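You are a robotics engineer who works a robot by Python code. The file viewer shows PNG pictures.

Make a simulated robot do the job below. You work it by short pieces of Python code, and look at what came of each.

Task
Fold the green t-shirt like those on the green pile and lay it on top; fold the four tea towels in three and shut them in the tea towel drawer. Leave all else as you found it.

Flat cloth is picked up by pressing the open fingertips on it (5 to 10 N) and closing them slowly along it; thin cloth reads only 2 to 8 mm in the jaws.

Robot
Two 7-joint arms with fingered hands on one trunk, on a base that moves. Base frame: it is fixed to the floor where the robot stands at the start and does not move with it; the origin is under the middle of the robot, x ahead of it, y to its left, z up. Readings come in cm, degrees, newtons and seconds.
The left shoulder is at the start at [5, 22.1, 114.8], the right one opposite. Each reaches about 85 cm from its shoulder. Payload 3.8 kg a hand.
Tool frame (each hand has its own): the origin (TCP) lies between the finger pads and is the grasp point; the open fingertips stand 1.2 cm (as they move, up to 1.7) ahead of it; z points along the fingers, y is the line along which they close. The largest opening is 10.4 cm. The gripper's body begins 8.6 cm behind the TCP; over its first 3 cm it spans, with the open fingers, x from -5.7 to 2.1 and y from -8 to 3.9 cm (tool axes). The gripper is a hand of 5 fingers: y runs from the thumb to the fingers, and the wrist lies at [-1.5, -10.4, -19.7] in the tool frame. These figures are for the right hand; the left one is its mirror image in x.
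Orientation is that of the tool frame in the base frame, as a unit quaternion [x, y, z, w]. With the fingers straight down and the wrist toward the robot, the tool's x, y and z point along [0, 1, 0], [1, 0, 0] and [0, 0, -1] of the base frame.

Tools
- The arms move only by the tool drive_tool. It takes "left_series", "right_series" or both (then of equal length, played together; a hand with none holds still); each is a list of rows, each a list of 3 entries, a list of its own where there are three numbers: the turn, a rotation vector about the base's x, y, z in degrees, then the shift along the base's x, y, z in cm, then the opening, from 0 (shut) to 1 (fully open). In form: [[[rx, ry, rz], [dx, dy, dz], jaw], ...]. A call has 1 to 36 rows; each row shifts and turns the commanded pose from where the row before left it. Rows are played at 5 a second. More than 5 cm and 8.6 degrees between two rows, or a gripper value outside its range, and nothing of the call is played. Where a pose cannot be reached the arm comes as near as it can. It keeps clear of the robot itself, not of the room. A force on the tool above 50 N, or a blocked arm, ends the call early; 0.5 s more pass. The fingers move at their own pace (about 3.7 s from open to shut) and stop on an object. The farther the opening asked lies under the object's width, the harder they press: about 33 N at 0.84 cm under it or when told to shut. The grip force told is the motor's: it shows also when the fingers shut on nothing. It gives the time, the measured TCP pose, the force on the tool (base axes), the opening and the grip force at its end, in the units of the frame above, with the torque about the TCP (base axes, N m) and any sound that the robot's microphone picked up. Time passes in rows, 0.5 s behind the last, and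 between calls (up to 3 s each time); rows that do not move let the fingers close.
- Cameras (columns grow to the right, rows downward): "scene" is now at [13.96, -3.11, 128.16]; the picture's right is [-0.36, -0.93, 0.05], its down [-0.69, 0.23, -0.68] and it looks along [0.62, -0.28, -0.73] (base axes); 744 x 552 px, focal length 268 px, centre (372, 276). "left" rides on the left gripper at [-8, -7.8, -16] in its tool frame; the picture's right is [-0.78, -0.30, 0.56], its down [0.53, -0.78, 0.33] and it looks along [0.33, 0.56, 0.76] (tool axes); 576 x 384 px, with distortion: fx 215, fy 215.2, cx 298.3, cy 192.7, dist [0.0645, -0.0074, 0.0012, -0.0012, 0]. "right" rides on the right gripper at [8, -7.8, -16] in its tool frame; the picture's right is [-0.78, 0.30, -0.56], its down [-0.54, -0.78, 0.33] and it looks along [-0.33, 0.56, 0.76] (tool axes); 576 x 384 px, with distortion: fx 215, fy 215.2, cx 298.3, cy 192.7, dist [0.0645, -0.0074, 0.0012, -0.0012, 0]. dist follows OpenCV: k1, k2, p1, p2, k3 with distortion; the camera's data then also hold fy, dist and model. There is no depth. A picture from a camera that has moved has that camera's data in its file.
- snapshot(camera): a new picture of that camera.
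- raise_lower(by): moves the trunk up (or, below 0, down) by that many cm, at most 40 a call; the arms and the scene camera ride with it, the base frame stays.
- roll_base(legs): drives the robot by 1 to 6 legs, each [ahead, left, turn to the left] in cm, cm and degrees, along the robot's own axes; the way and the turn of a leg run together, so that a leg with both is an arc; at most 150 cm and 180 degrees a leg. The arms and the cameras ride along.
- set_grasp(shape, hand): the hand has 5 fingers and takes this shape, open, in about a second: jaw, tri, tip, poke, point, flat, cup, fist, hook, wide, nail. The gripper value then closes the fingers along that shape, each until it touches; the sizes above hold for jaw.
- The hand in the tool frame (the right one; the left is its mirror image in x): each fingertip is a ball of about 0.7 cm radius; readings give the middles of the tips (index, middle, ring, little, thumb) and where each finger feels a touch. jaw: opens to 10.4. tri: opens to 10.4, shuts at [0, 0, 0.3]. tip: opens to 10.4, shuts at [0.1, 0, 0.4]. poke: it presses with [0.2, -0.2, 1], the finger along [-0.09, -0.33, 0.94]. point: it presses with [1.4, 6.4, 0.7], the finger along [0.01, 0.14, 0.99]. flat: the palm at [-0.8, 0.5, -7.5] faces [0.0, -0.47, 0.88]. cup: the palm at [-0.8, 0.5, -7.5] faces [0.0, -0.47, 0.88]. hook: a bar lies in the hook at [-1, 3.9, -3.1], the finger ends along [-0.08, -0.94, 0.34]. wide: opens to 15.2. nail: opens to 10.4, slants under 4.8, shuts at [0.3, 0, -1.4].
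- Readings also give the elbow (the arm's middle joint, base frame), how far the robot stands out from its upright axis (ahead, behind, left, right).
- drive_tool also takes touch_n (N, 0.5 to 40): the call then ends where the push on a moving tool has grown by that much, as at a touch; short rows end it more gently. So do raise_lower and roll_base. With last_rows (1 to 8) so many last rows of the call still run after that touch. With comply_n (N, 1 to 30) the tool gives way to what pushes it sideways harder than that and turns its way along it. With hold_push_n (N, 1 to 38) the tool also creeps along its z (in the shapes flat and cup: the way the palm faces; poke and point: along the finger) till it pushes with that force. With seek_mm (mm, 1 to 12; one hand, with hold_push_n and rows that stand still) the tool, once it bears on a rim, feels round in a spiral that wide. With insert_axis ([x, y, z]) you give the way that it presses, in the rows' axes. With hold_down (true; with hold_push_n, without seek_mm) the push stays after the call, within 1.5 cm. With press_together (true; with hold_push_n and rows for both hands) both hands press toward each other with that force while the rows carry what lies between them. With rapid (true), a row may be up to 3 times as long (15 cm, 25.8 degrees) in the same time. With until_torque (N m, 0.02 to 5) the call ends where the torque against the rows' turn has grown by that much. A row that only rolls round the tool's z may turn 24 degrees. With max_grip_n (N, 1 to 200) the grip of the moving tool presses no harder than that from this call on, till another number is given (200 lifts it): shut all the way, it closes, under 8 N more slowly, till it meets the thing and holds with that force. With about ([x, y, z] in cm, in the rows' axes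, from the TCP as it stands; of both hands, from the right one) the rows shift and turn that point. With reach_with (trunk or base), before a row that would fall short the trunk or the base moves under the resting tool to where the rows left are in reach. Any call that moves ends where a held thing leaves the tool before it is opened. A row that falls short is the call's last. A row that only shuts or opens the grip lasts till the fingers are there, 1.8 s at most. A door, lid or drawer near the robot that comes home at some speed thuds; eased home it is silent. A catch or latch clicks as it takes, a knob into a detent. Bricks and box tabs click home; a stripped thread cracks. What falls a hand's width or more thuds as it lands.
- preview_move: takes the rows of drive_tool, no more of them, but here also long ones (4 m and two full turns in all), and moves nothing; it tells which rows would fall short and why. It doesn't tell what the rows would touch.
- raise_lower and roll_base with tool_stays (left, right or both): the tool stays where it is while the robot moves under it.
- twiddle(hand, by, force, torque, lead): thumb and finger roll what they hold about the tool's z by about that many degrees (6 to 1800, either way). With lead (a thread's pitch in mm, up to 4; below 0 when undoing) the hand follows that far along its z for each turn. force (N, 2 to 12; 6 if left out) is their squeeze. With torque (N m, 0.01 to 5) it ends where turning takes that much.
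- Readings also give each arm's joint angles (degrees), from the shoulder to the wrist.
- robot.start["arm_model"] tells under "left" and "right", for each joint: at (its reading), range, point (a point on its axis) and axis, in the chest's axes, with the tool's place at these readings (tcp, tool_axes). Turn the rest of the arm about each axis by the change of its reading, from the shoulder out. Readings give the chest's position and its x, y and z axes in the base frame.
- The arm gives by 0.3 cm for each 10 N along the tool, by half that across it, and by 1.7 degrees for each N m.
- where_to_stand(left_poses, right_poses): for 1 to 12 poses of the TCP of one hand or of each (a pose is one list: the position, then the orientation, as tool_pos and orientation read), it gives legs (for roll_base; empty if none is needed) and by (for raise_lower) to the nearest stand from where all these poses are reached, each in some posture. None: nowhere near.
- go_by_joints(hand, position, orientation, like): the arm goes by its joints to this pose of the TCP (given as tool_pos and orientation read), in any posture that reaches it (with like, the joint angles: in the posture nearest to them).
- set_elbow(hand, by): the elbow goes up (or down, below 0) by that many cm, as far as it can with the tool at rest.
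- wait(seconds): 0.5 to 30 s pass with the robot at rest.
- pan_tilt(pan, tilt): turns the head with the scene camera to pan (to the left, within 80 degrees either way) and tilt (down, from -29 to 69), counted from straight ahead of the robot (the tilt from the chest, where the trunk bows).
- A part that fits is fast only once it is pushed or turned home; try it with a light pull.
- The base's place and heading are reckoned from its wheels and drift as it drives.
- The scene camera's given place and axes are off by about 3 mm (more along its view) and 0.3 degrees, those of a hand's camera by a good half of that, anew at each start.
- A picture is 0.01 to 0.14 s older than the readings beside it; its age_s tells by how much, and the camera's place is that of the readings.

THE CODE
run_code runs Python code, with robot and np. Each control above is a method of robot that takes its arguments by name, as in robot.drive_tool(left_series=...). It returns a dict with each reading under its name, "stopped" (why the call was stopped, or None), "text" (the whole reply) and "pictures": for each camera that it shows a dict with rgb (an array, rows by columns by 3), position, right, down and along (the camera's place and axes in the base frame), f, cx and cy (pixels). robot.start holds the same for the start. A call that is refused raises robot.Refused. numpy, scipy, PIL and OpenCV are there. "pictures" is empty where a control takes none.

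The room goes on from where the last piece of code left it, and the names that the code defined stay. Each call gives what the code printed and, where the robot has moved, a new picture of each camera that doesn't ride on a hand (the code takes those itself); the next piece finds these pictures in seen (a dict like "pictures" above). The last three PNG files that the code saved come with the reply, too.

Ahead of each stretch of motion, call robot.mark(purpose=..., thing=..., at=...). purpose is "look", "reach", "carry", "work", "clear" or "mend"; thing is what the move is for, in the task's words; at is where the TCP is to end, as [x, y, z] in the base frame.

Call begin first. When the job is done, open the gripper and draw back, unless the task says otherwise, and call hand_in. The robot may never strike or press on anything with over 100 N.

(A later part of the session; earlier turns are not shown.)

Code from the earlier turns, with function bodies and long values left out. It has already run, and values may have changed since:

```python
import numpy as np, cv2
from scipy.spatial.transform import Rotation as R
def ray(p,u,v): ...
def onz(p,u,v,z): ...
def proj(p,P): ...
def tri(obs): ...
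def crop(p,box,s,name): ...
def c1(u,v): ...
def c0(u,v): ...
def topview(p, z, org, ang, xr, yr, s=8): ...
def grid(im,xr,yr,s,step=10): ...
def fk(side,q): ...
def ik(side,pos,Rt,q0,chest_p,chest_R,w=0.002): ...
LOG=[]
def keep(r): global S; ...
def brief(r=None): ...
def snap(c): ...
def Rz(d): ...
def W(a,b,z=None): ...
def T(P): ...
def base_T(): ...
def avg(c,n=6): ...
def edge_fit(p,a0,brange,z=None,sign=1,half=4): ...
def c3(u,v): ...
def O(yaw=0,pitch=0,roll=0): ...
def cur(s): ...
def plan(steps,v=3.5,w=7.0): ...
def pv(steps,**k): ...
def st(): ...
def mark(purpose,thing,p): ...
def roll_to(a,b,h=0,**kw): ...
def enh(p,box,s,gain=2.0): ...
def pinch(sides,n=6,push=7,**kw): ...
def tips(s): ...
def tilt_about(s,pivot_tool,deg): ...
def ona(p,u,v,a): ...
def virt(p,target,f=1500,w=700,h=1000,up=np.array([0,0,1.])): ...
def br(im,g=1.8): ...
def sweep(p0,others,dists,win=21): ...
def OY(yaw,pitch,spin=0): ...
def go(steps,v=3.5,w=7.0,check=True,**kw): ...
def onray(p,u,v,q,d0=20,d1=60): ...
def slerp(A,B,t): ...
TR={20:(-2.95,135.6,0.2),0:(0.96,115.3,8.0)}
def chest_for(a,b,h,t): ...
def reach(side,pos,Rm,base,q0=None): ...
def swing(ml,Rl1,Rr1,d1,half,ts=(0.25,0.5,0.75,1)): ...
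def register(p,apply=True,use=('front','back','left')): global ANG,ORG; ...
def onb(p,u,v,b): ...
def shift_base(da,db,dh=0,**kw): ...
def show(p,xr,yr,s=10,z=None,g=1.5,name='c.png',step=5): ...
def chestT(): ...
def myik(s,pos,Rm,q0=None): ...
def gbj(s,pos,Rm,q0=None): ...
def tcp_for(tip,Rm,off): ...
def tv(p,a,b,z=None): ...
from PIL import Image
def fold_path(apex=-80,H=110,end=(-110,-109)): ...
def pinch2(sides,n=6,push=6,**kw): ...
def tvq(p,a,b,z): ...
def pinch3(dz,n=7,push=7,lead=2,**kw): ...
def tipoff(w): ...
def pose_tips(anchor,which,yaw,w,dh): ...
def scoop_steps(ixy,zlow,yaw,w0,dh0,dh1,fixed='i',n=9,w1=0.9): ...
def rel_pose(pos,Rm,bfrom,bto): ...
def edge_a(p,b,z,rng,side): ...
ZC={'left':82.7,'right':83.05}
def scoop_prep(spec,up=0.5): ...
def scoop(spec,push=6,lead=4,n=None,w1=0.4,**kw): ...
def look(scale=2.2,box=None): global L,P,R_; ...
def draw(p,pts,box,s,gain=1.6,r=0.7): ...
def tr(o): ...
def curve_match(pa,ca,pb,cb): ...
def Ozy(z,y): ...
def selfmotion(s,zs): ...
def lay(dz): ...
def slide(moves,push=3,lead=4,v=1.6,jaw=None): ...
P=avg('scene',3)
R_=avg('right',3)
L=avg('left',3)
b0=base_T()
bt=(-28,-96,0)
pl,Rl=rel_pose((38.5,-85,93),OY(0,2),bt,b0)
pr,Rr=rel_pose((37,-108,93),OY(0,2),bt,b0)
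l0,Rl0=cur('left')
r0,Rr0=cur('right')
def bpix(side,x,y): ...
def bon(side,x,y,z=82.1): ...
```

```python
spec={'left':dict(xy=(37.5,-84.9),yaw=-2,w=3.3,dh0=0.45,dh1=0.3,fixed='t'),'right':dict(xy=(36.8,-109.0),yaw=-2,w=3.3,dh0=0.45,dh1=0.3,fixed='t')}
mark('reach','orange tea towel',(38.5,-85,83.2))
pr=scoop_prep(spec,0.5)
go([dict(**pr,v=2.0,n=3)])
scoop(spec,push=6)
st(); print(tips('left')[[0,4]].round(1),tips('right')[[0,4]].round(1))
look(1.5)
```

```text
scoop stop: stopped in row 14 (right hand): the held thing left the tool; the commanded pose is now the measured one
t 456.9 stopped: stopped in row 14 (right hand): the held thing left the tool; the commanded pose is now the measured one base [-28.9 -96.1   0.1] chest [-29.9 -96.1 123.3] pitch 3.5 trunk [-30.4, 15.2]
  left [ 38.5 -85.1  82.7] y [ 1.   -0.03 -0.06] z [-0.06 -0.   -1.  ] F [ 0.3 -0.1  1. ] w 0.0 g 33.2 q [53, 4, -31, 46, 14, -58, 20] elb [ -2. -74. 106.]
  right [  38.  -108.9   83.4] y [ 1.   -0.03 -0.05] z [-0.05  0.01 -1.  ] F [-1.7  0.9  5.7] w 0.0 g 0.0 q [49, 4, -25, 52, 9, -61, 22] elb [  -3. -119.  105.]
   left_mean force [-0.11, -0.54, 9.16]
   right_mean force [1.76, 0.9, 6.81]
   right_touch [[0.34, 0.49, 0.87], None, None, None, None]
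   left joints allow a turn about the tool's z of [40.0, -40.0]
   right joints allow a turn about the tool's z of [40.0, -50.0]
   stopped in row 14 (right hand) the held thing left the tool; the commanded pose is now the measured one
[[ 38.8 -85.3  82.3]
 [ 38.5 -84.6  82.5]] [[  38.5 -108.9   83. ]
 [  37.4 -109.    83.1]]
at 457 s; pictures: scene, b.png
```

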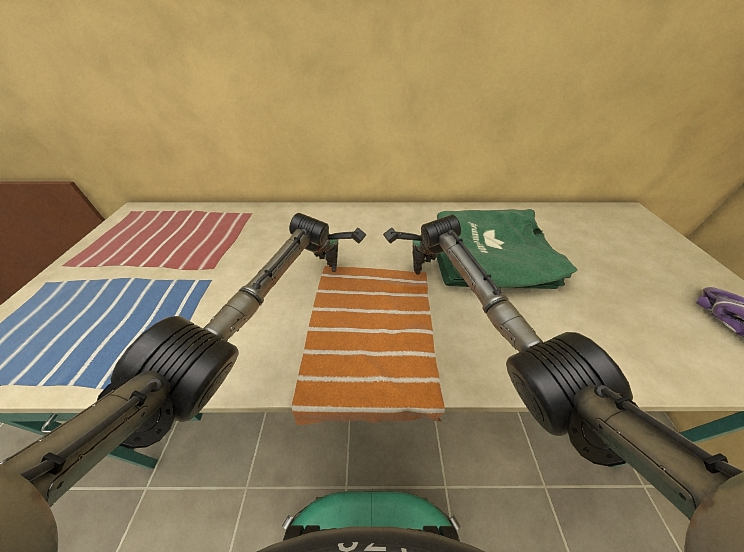

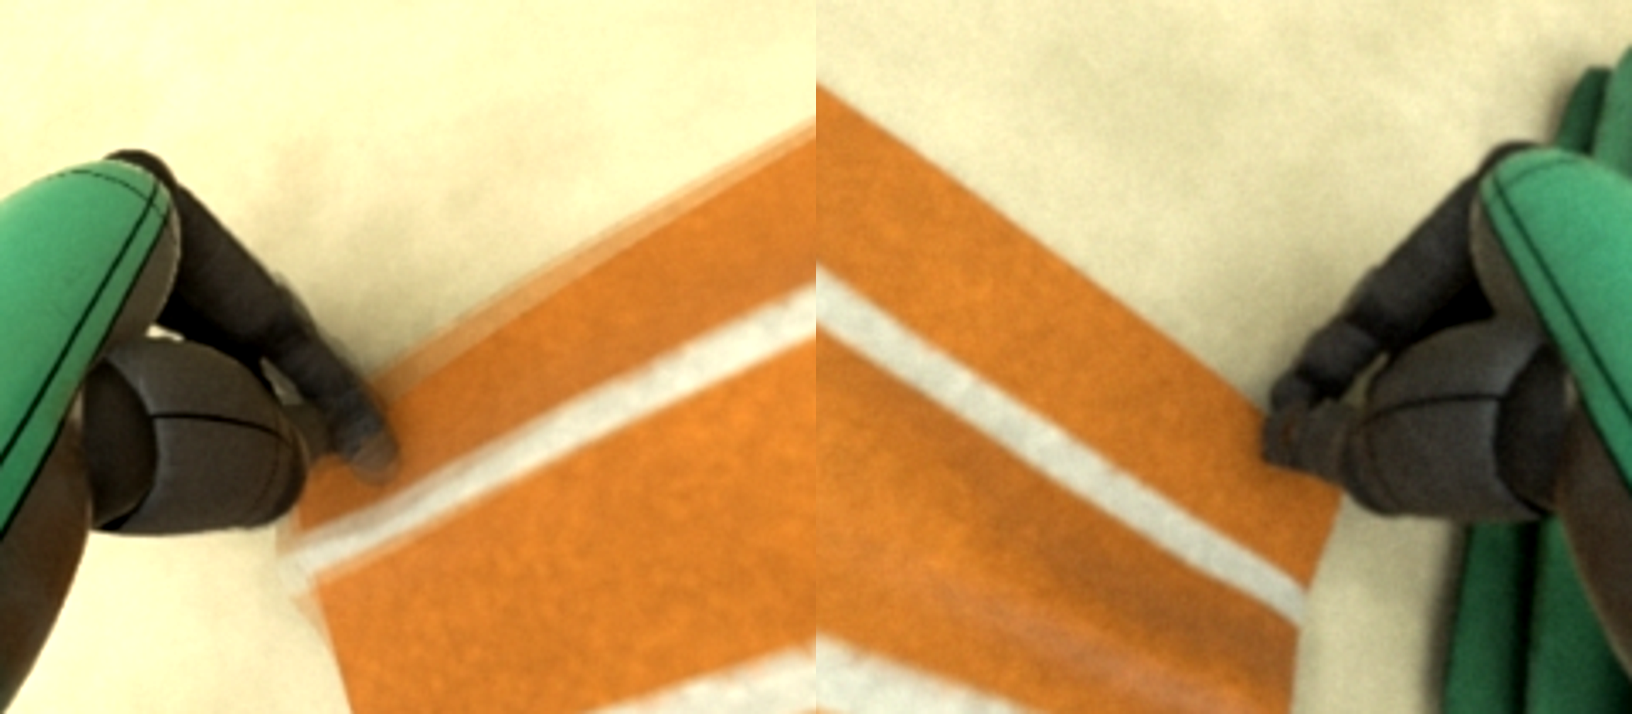

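```python
L=avg('left',4);R_=avg('right',4)
Image.fromarray(np.concatenate([enh(L,(260,195,350,285),9,1.7),enh(R_,(240,195,330,285),9,1.7)],1)).save('b.png')
for k in LOG[-3:]: print({x:k[x] for x in k if x in('time_s','left_width','right_width','left_touch','right_touch','left_grip_force','right_grip_force','stopped')})
# history of successful pinches
for i,k in enumerate(LOG):
    if k.get('time_s',0)>330 and ('left_mean force' in k or 'right_mean force' in k):
        print(i,k['time_s'],k['left_width'],k['left_grip_force'],k['right_width'],k['right_grip_force'],(k['stopped'] or '')[:60])
```

```text
{'stopped': None, 'time_s': 452.3, 'left_width': 3.82, 'left_grip_force': 0.1, 'right_width': 3.71, 'right_grip_force': 0.1}
{'stopped': None, 'time_s': 453.4, 'left_width': 3.42, 'left_grip_force': 0.0, 'right_width': 3.16, 'right_grip_force': 0.3}
{'stopped': 'stopped in row 14 (right hand): the held thing left the tool; the commanded pose is now the measured one', 'time_s': 456.9, 'left_width': 0.0, 'left_grip_force': 33.2, 'right_width': 0.0, 'right_grip_force': 0.0, 'right_touch': [[0.34, 0.49, 0.87], None, None, None, None]}
131 372.7 5.17 0.0 0.0 28.0 
133 377.8 5.17 0.2 0.56 27.6 
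135 382.9 5.96 0.1 0.36 28.1 
137 394.7 0.0 32.8 0.36 28.3 
159 456.9 0.0 33.2 0.0 0.0 stopped in row 14 (right hand): the held thing left the tool
at 458 s; pictures: b.png
```

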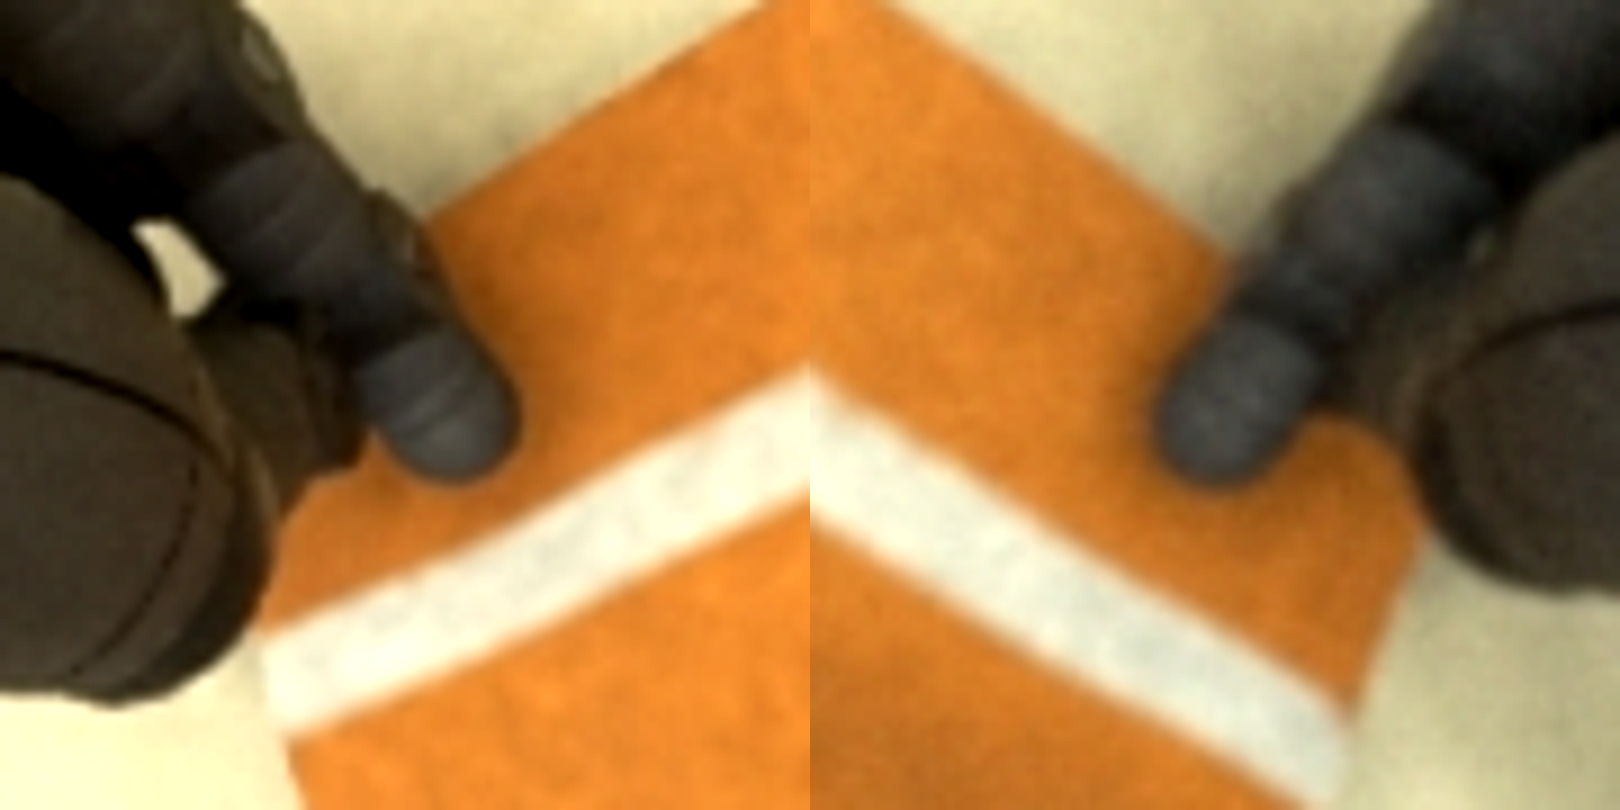

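```python
def pitch_of(q):
    Rm=R.from_quat(q).as_matrix(); return round(np.degrees(np.arcsin(Rm[2,1])),1)
for i,k in enumerate(LOG):
    if ('left_mean force' in k or 'right_mean force' in k) and i>0:
        p=LOG[i-1]
        for s in('left','right'):
            if p[s+'_width']-k[s+'_width']>0.8:
                print(i,k['time_s'],round(k['time_s']-p['time_s'],1),s,'w',p[s+'_width'],'->',k[s+'_width'],'g',k[s+'_grip_force'],'z',p[s+'_tool_pos'][2],k[s+'_tool_pos'][2],'pitch',pitch_of(p[s+'_orientation']),pitch_of(k[s+'_orientation']),'F',k.get(s+'_mean force'),'mid',np.round(k[s+'_fingertips'][1],1),(k['stopped'] or '')[:30])
```

```text
11 31.6 3.5 left w 3.53 -> 0.0 g 0.0 z 83.28 83.14 pitch -0.2 -0.1 F [0.72, -0.16, 5.8] mid [1.1 0.6 0.5] stopped in row 8 (left hand): 
16 42.2 3.9 left w 4.68 -> 0.69 g 32.9 z 83.23 83.19 pitch 3.7 4.1 F [0.77, 0.29, 8.8] mid [1.2 0.9 0.2] 
59 171.1 3.3 left w 4.21 -> 0.38 g 32.9 z 83.16 83.16 pitch 3.2 3.4 F [-0.01, 0.05, 5.03] mid [1.1 0.8 0.2] 
60 173.7 2.6 right w 4.96 -> 0.64 g 32.4 z 84.17 84.17 pitch 0.2 0.1 F [-0.21, 0.32, -0.18] mid [-1.1  1.3  0.4] 
86 237.6 1.6 left w 5.54 -> 3.79 g 0.1 z 83.7 83.05 pitch 0.1 0.0 F [0.12, 0.08, -0.29] mid [ 0.9 -0.4 -4.6] stopped in row 2 (right hand):
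86 237.6 1.6 right w 4.44 -> 3.32 g 0.1 z 84.04 83.67 pitch -0.1 -0.1 F [-0.8, 0.51, 1.73] mid [-0.8 -0.4 -4.7] stopped in row 2 (right hand):
88 242.1 3.5 left w 3.84 -> 0.74 g 33.4 z 82.9 82.73 pitch 0.1 0.4 F [-0.76, -0.25, 5.27] mid [ 0.8 -0.4 -5.8] 
88 242.1 3.5 right w 3.39 -> 0.34 g 18.1 z 83.67 83.57 pitch -0.3 0.1 F [-0.91, 0.58, 5.76] mid [-0.8 -0.2 -5.8] 
97 266.0 6.3 left w 5.11 -> 1.04 g 33.3 z 83.29 82.86 pitch 6.0 6.2 F [0.02, 0.05, 5.22] mid [ 0.8 -0.3 -5.8] 
97 266.0 6.3 right w 5.1 -> 0.6 g 18.0 z 83.59 83.52 pitch -0.2 0.1 F [-1.04, 0.48, 5.93] mid [-1.  -0.3 -5.8] 
108 304.0 6.7 left w 6.2 -> 0.95 g 32.9 z 83.74 83.34 pitch -7.3 -7.2 F [-2.24, 1.09, 8.33] mid [ 0.8 -0.2 -5.9] 
108 304.0 6.7 right w 5.57 -> 0.0 g 17.5 z 83.97 83.39 pitch 10.2 10.4 F [-1.44, 0.66, 8.26] mid [-1.  -0.2 -5. ] 
111 314.1 5.8 right w 5.25 -> 0.99 g 27.9 z 83.9 83.49 pitch 9.0 9.3 F [-1.1, -0.76, 8.41] mid [-0.8 -0.2 -5.8] 
115 321.9 3.2 right w 4.63 -> 1.04 g 27.9 z 84.06 83.39 pitch 12.5 21.4 F [-0.72, -1.59, 7.19] mid [-0.8 -0.2 -5.9] 
131 372.7 4.1 right w 2.79 -> 0.0 g 28.0 z 83.99 83.42 pitch 3.6 7.7 F [-2.13, 0.01, 5.23] mid [-1.  -0.3 -5.6] 
133 377.8 3.1 right w 3.09 -> 0.56 g 27.6 z 83.51 83.33 pitch 3.7 7.7 F [-1.65, -1.26, 6.89] mid [-0.8 -0.1 -5.8] 
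137 394.7 5.6 left w 3.64 -> 0.0 g 32.8 z 90.31 89.27 pitch 0.4 -0.1 F [0.38, 0.56, -0.01] mid [ 0.9 -0.4 -5.3] 
159 456.9 3.5 left w 3.42 -> 0.0 g 33.2 z 83.65 82.74 pitch -3.5 -3.2 F [-0.11, -0.54, 9.16] mid [ 0.9 -0.2 -5.1] stopped in row 14 (right hand)
159 456.9 3.5 right w 3.16 -> 0.0 g 0.0 z 84.08 83.43 pitch -3.9 -2.9 F [1.76, 0.9, 6.81] mid [-0.8 -0.5 -4.7] stopped in row 14 (right hand)
at 458 s; pictures: none, as the robot has not moved
```

```python
mark('mend','orange tea towel',(36.8,-85,84.3))
spec={'left':dict(xy=(34.2,-84.9),yaw=-2,w=4.0,dh0=0.05,dh1=0.05,fixed='t'),'right':dict(xy=(33.0,-108.8),yaw=-2,w=4.0,dh0=0.05,dh1=0.05,fixed='t')}
pr=scoop_prep(spec,1.4)
l0,Rl0=cur('left'); r0,Rr0=cur('right')
go([dict(l=(l0+[0,0,1.6],Rl0,0.0),r=(r0+[0,0,1.4],Rr0,0.0),n=1),dict(**pr,n=6)])
st(); print(tips('left')[[0,4]].round(1),tips('right')[[0,4]].round(1))
look(1.5)
```

```text
t 459.9 stopped: None base [-28.9 -96.1   0.1] chest [-29.8 -96.1 123.3] pitch 3.6 trunk [-30.4, 15.2]
  left [ 37.1 -85.   84.4] y [ 1.   -0.03  0.01] z [ 0.01 -0.   -1.  ] F [0. 0. 0.] w 3.96 g 0.0 q [46, 8, -31, 61, 12, -61, 24] elb [ -4. -71. 103.]
  right [  35.8 -109.    84.4] y [ 1.   -0.03  0.01] z [ 0.01 -0.   -1.  ] F [-0.6  0.8 -0.2] w 3.98 g 0.0 q [43, 10, -32, 67, 10, -64, 28] elb [  -5. -122.  102.]
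   left joints allow a turn about the tool's z of [60.0, -60.0]
   right joints allow a turn about the tool's z of [60.0, -70.0]
[[ 39.8 -85.1  84.1]
 [ 34.2 -85.   84. ]] [[  38.7 -109.    84.1]
 [  32.9 -108.8   84.2]]
at 460 s; pictures: scene, b.png
```

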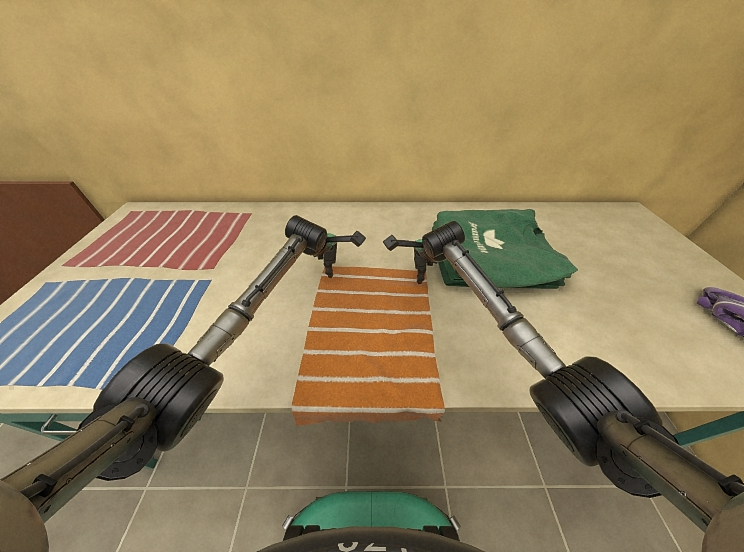

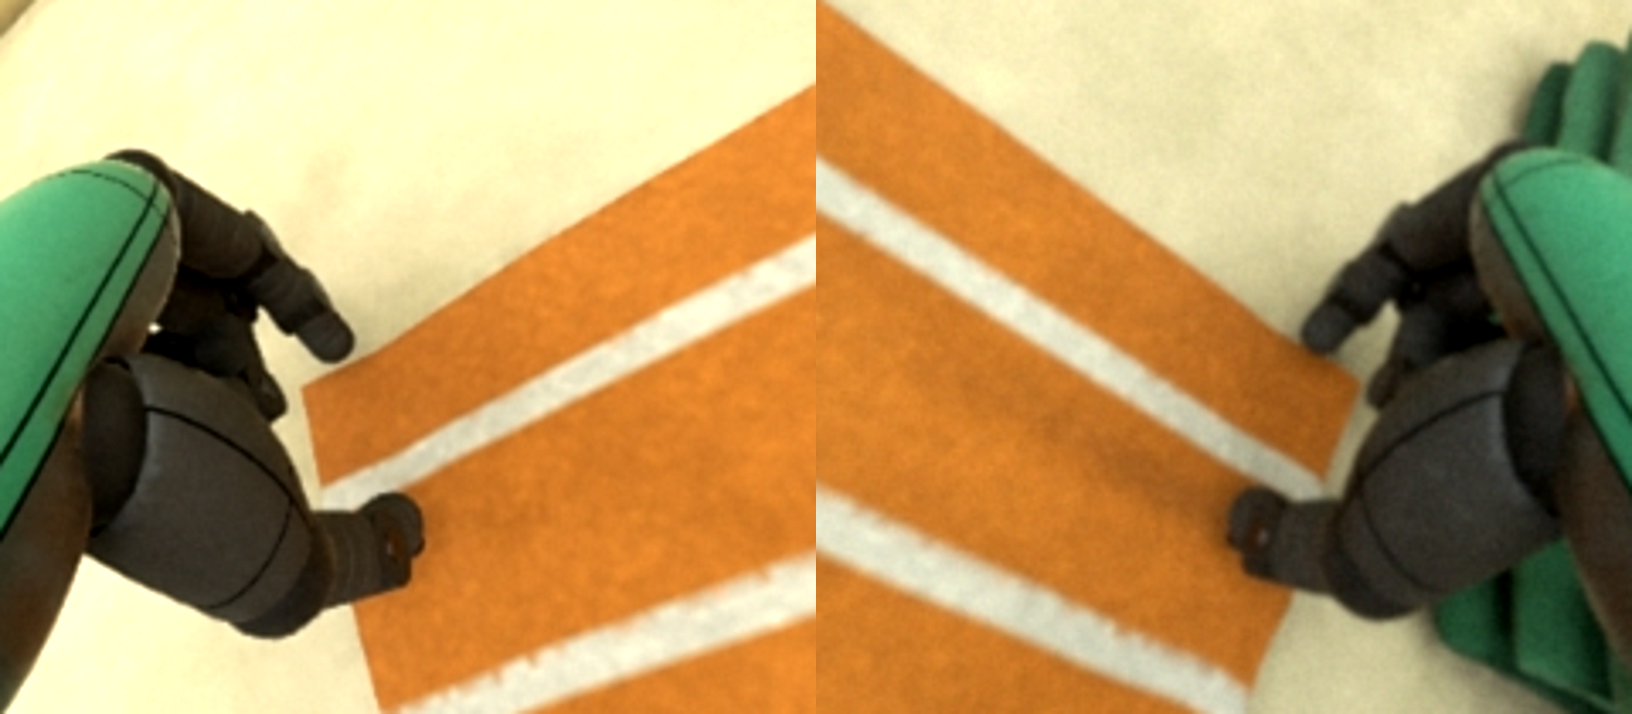

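```python
print(bon('l',302,388),bon('l',380,350),bon('l',812,88))
print(bon('r',1360,383),bon('r',1280,333),bon('r',820,2))
```

```text
[ 40.1 -82.6  82.1] [ 39.6 -85.6  82.1] [ 39.  -98.3  82.1]
[  38.9 -111.7   82.1] [  38.9 -108.5   82.1] [ 40.3 -94.3  82.1]
at 460 s; pictures: none, as the robot has not moved
```

```python
spec={'left':dict(xy=(33.5,-85.0),yaw=-2,w=4.0,dh0=0.0,dh1=0.0,fixed='t',z=82.95),'right':dict(xy=(32.7,-109.0),yaw=-2,w=4.0,dh0=0.0,dh1=0.0,fixed='t',z=83.2)}
mark('reach','orange tea towel',(35,-85,83.2))
pr=scoop_prep(spec,0.15)
go([dict(**pr,n=2)])
scoop(spec,push=7,n=11,lead=4)
st(); print(tips('left')[[0,4]].round(1),tips('right')[[0,4]].round(1))
look(1.5)
```

```text
t 465.0 stopped: None base [-28.9 -96.1   0.1] chest [-30.  -96.1 123.3] pitch 3.5 trunk [-30.4, 15.2]
  left [ 34.6 -85.1  82.4] y [ 0.99 -0.04  0.09] z [ 0.09 -0.   -1.  ] F [0.8 1.2 8.2] w 0.73 g 33.3 q [37, 11, -32, 71, 7, -57, 28] elb [ -8. -70. 100.]
  right [  33.8 -109.    83.2] y [ 0.99 -0.03  0.09] z [ 0.09 -0.   -1.  ] F [1.3 0.2 7.6] w 0.69 g 27.8 q [37, 16, -36, 75, 8, -60, 35] elb [  -8. -124.  101.]
   left_mean force [1.38, 0.56, 7.82]
   right_mean force [0.71, 0.5, 6.79]
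   left joints allow a turn about the tool's z of [70.0, -70.0]
   right joints allow a turn about the tool's z of [80.0, -80.0]
[[ 35.2 -85.3  82.3]
 [ 34.6 -84.7  82.5]] [[  34.5 -108.7   83. ]
 [  33.8 -109.3   83.2]]
at 465 s; pictures: scene, b.png
```

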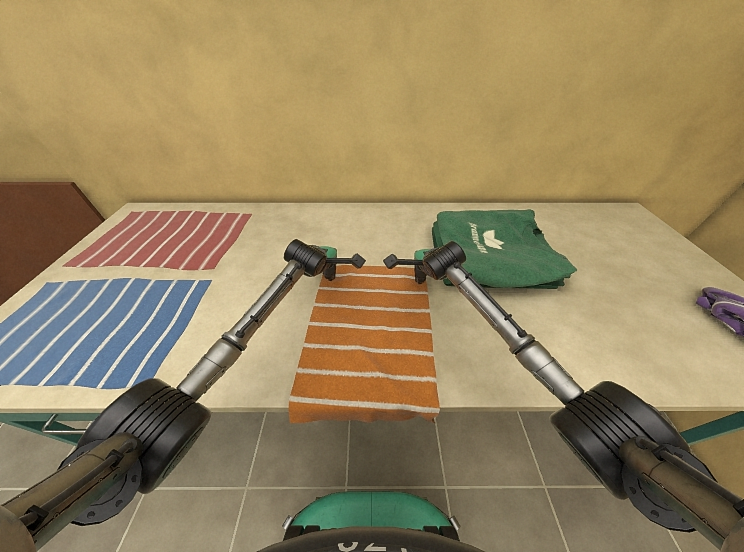

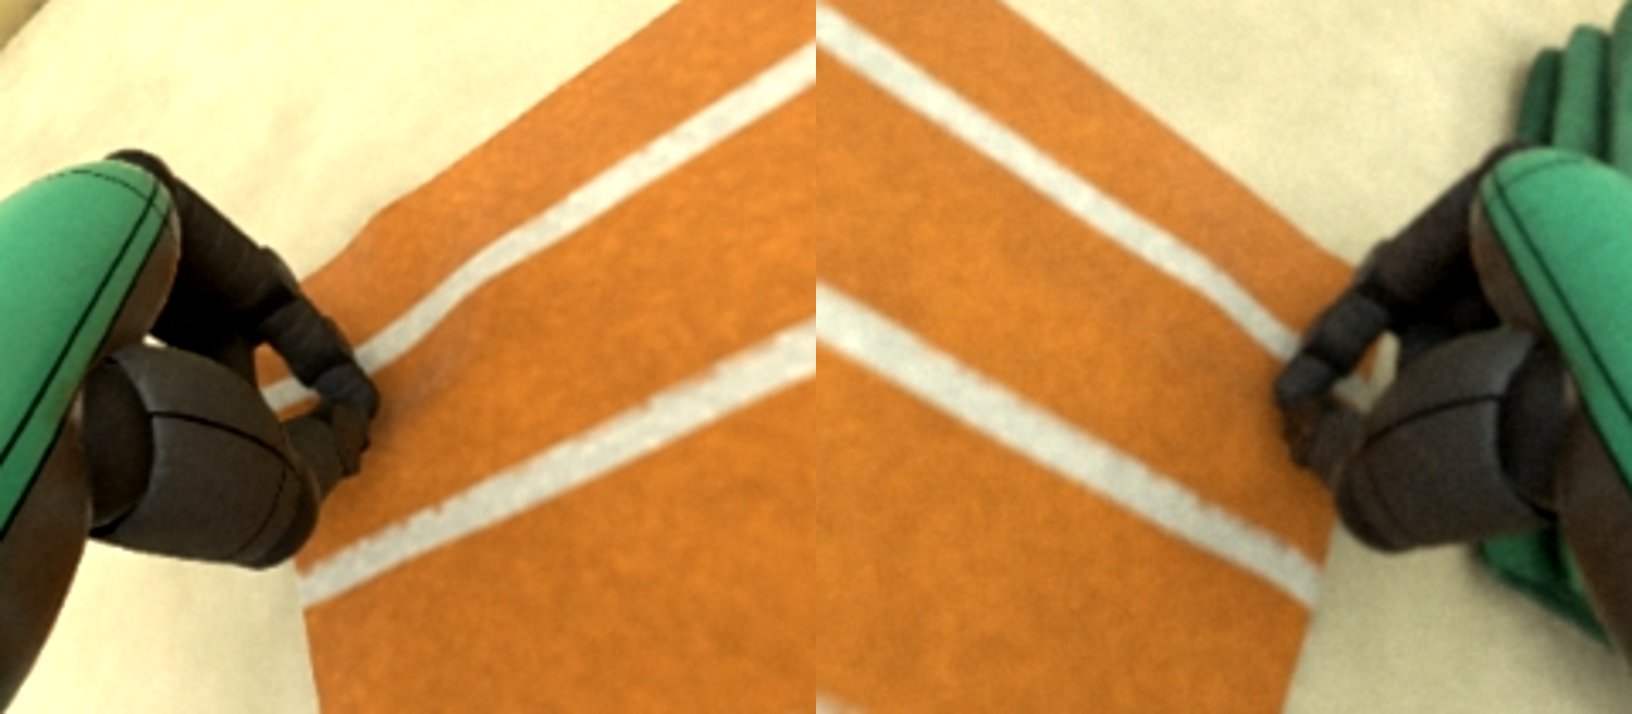

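```python
l0,Rl0=cur('left'); r0,Rr0=cur('right')
mark('work','orange tea towel',(39.3,-82,84))
go([dict(l=(l0+[0.5,0.3,1.3],Rl0,0),r=(r0+[0.5,0.3,0.8],Rr0,0),n=1),dict(l=((39.3,-82.0,83.8),OY(-1,4),0),r=((39.0,-105.9,84.1),OY(-1,4),0),n=4)])
st()
go([dict(l=((39.3,-82.0,84.4),OY(-1,2),0.38),r=((39.0,-105.9,84.6),OY(-1,2),0.38),n=3),dict(l=((41.8,-81.6,84.6),OY(-1,1),0.38),r=((41.5,-106.0,84.8),OY(-1,1),0.38),n=4)])
st(); look(1.5)
show(P,(-10,60),(-130,-60),12);
```

```text
STOPPED stopped in row 3 (left hand): the held thing left the tool; the commanded pose is now the measured one
t 466.0 stopped: stopped in row 3 (left hand): the held thing left the tool; the commanded pose is now the measured one base [-28.9 -96.1   0.1] chest [-29.8 -96.1 123.3] pitch 3.6 trunk [-30.4, 15.2]
  left [ 36.3 -83.9  83.2] y [ 1.   -0.03  0.08] z [ 0.08  0.   -1.  ] F [0.1 0.2 0.1] w 0.0 g 3.0 q [42, 12, -35, 67, 11, -57, 29] elb [ -6. -69. 102.]
  right [  35.6 -108.    83.5] y [ 1.   -0.03  0.07] z [ 0.07 -0.   -1.  ] F [-0.3  0.3  0.3] w 0.0 g 0.0 q [42, 13, -36, 69, 8, -60, 34] elb [  -6. -123.  102.]
   left joints allow a turn about the tool's z of [70.0, -70.0]
   right joints allow a turn about the tool's z of [70.0, -70.0]
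   stopped in row 3 (left hand) the held thing left the tool; the commanded pose is now the measured one
t 468.6 stopped: None base [-28.9 -96.1   0.1] chest [-29.8 -96.1 123.3] pitch 3.6 trunk [-30.4, 15.2]
  left [ 41.9 -81.6  84.6] y [ 1.   -0.02  0.01] z [ 0.01 -0.   -1.  ] F [-0.   0.2  0. ] w 3.85 g 0.0 q [58, 6, -33, 40, 18, -52, 18] elb [ -1. -73. 108.]
  right [  41.5 -106.1   84.8] y [ 1.   -0.02  0.02] z [ 0.02  0.   -1.  ] F [-0.4  0.7 -0.8] w 3.93 g 0.1 q [58, 1, -35, 38, 13, -52, 26] elb [  -1. -117.  108.]
   left joints allow a turn about the tool's z of [30.0, -30.0]
   right joints allow a turn about the tool's z of [20.0, -30.0]
at 469 s; pictures: scene, b.png, c.png
```

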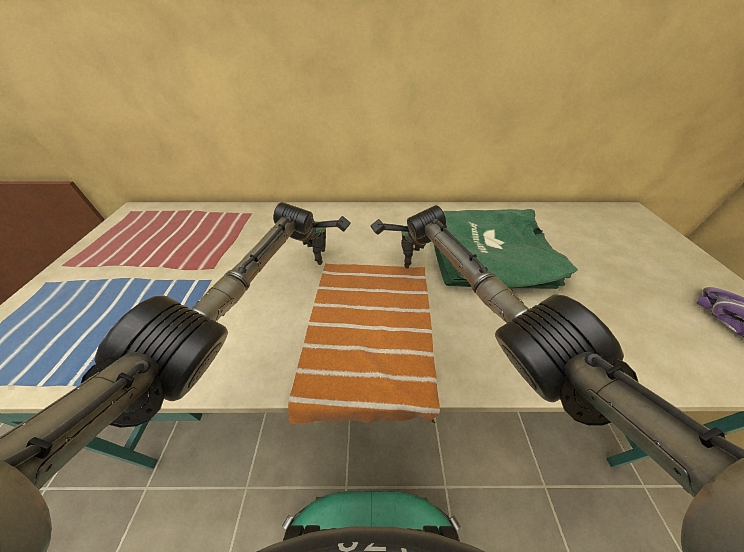

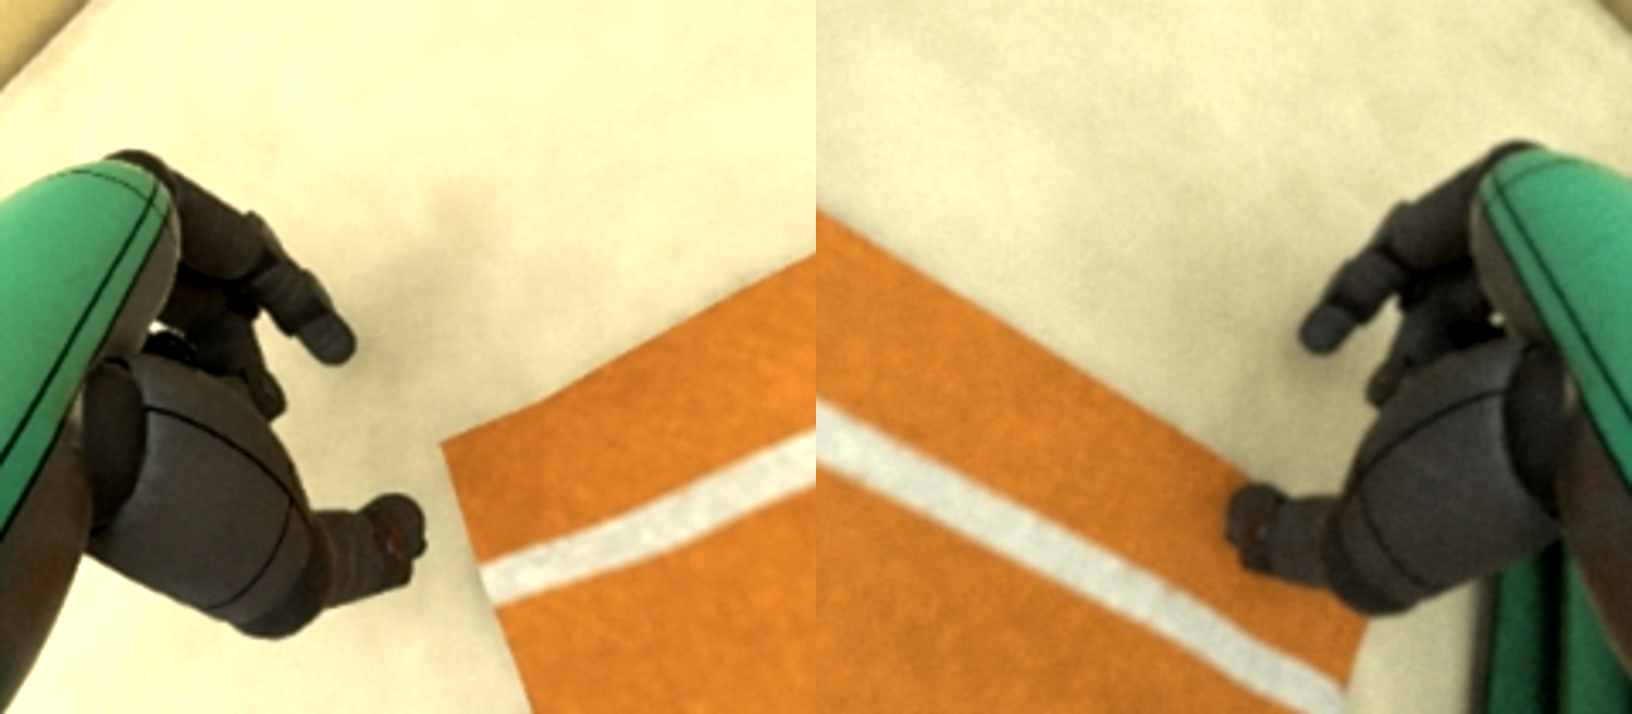

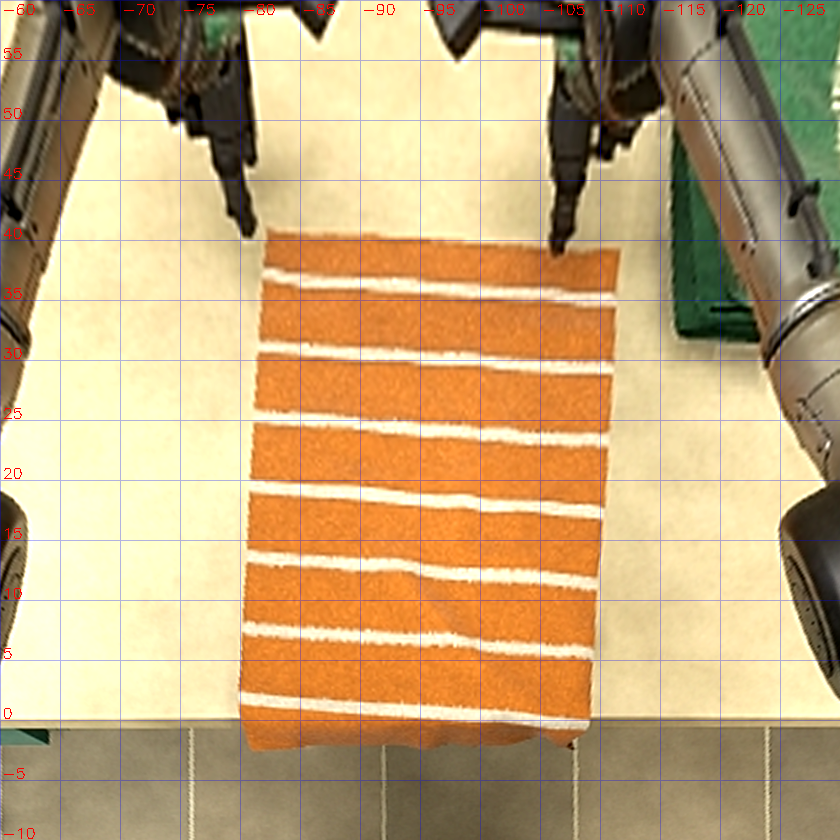

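```python
print(bon('l',440,443),bon('l',540,403),bon('l',812,255))
print(bon('r',1368,625),bon('r',1240,470),bon('r',820,208))
```

```text
[ 41.1 -82.6  82.1] [ 40.7 -85.5  82.1] [ 40.6 -92.5  82.1]
[  38.2 -111.4   82.1] [  40.4 -106.    82.1] [ 41.3 -94.1  82.1]
at 469 s; pictures: none, as the robot has not moved
```

```python
spec={'left':dict(xy=(34.1,-85.1),yaw=-3,w=6.4,dh0=0.35,dh1=0.25,fixed='t'),'right':dict(xy=(33.5,-108.3),yaw=-3,w=6.4,dh0=0.35,dh1=0.25,fixed='t')}
mark('mend','orange tea towel',(35,-85,83.2))
p1=scoop_prep(spec,1.5); p0=scoop_prep(spec,0.3)
go([dict(**p1,n=4),dict(**p0,n=2)])
print(tips('left')[[0,4]].round(1),tips('right')[[0,4]].round(1))
look(1.5)
Image.open('b.png').save('a.png')
scoop(spec,push=6,n=14,lead=3)
st(); print(tips('left')[[0,4]].round(1),tips('right')[[0,4]].round(1))
look(1.5)
```

```text
[[ 41.8 -85.5  83. ]
 [ 34.  -85.2  83.3]] [[  41.5 -108.7   83.4]
 [  33.5 -108.3   83.7]]
t 474.7 stopped: None base [-28.9 -96.1   0.1] chest [-30.  -96.1 123.3] pitch 3.5 trunk [-30.4, 15.2]
  left [ 35.1 -85.3  82.6] y [ 1.   -0.05 -0.03] z [-0.03  0.   -1.  ] F [ 1.1 -0.9  5.4] w 1.2 g 33.0 q [44, 10, -34, 63, 14, -62, 25] elb [ -5. -71. 103.]
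  right [  34.6 -108.2   83.3] y [ 1.   -0.05 -0.04] z [-0.04  0.01 -1.  ] F [-0.1  0.3  6.8] w 0.9 g 28.0 q [44, 11, -34, 66, 12, -66, 31] elb [  -5. -122.  102.]
   left_mean force [1.46, -0.71, 6.3]
   right_mean force [0.73, 0.46, 6.52]
   right_touch [[0.38, 1.08, 1.08], None, None, None, None]
   left joints allow a turn about the tool's z of [60.0, -60.0]
   right joints allow a turn about the tool's z of [60.0, -70.0]
[[ 35.9 -85.5  82.4]
 [ 34.6 -85.3  82.6]] [[  35.5 -108.1   83. ]
 [  34.2 -108.2   83.3]]
at 475 s; pictures: scene, a.png, b.png
```

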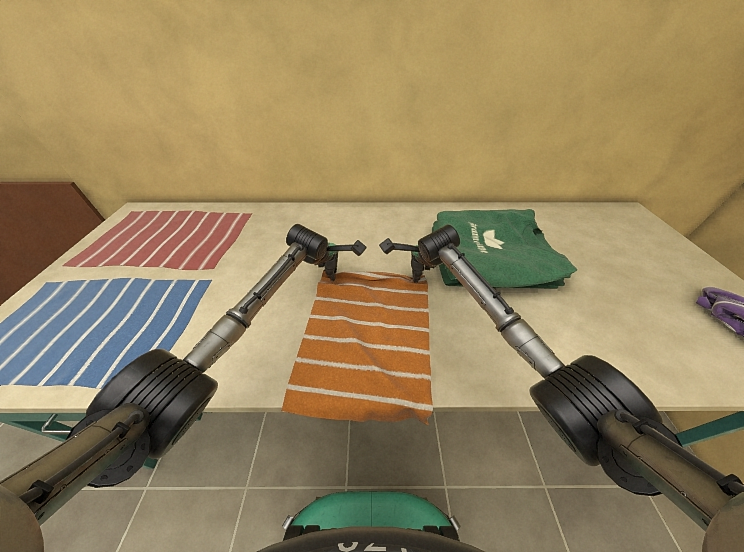

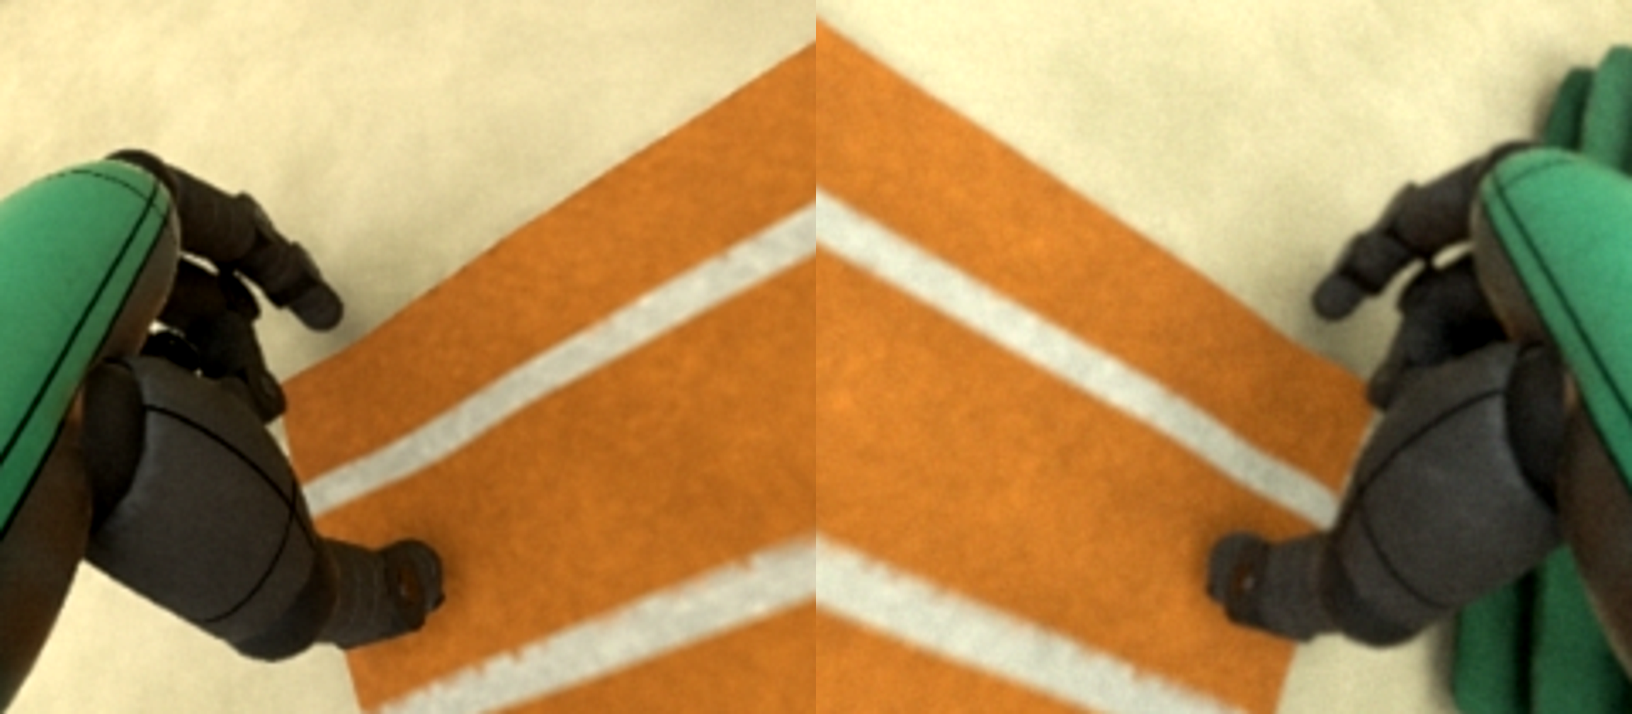

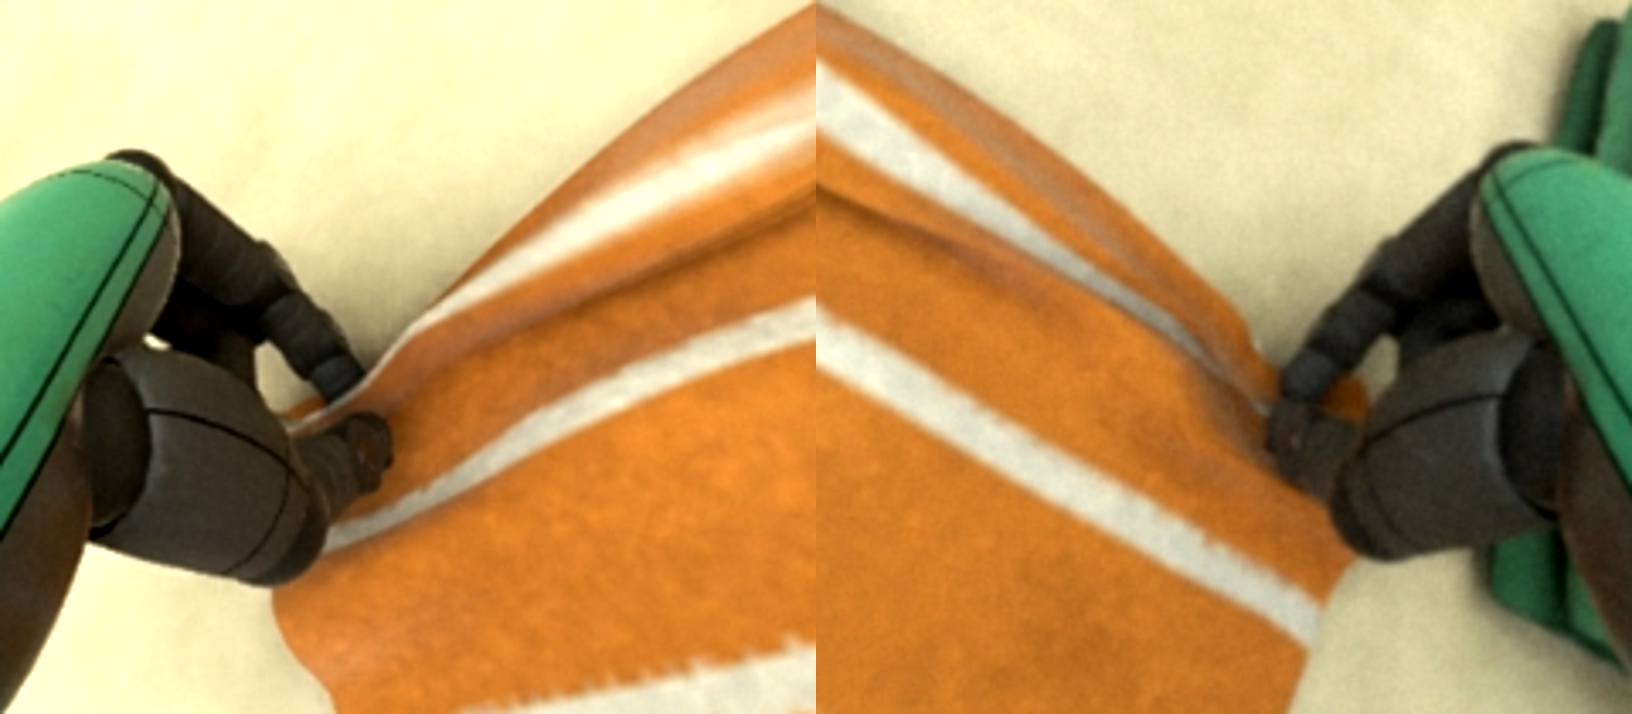

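```python
show(P,(-10,60),(-130,-60),14);
Image.fromarray(enh(P,(260,220,480,440),5,1.5)).save('a.png')
```

```text
at 475 s; pictures: c.png, a.png
```

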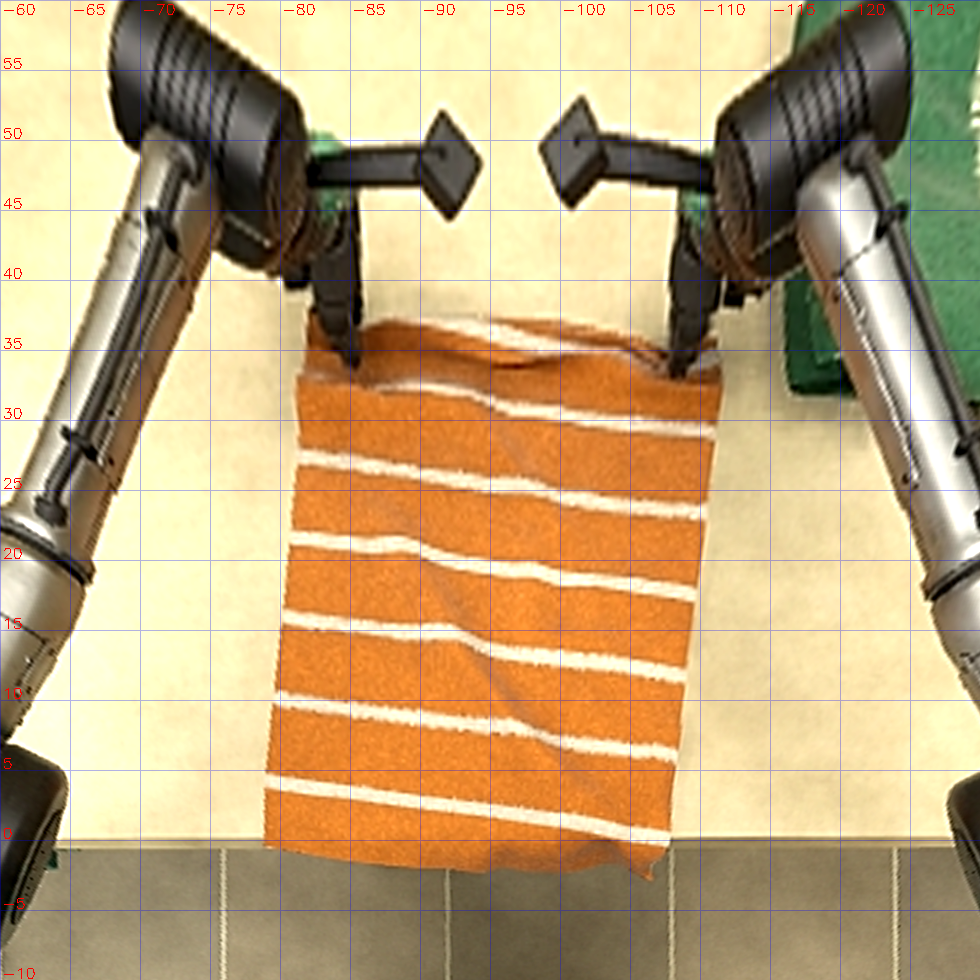

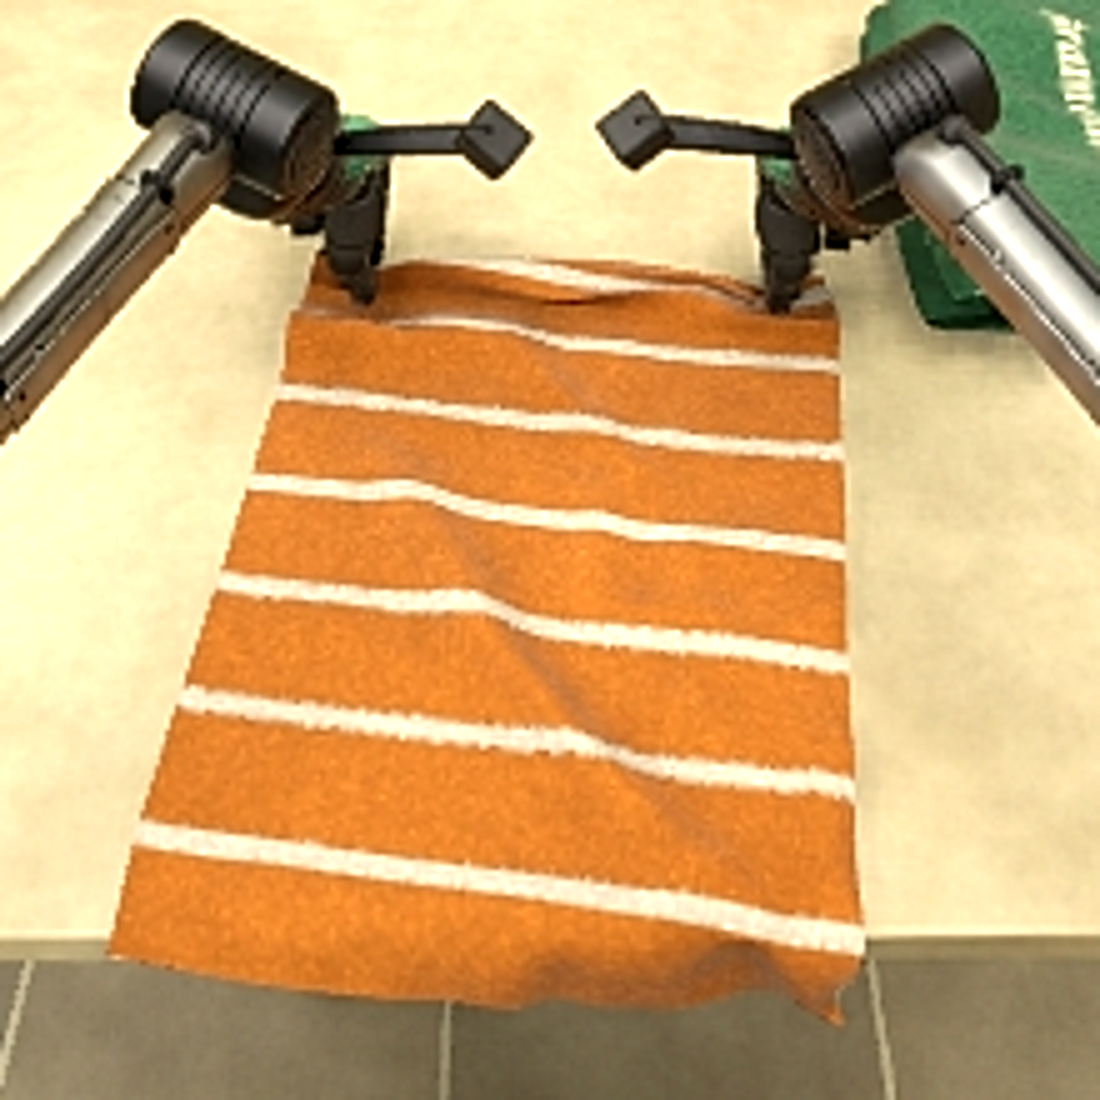

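```python
l0,Rl0=cur('left'); r0,Rr0=cur('right')
mark('work','orange tea towel',(39.5,-82.3,86))
go([dict(l=(l0+[0.3,0.2,1.6],Rl0,0),r=(r0+[0.6,0.2,1.2],Rr0,0),n=2),dict(l=((39.6,-82.0,85.5),OY(0,8),0),r=((42.5,-105.0,85.5),OY(0,8),0),n=5)])
st(); look(1.5)
show(P,(-10,60),(-130,-60),12);
```

```text
t 476.9 stopped: None base [-28.9 -96.1   0.1] chest [-29.9 -96.1 123.3] pitch 3.6 trunk [-30.4, 15.2]
  left [ 39.6 -81.9  85.1] y [0.99 0.   0.14] z [ 0.14 -0.   -0.99] F [-0.1  0.1 -0.1] w 1.01 g 33.5 q [46, 12, -32, 62, 10, -53, 27] elb [ -5. -70. 103.]
  right [  42.5 -105.1   85. ] y [ 0.99 -0.    0.13] z [ 0.13 -0.   -0.99] F [-0.6  0.6 -0.3] w 0.66 g 28.4 q [56, 1, -36, 42, 7, -48, 30] elb [  -1. -117.  107.]
   left joints allow a turn about the tool's z of [60.0, -60.0]
   right joints allow a turn about the tool's z of [30.0, -40.0]
at 477 s; pictures: scene, b.png, c.png
```

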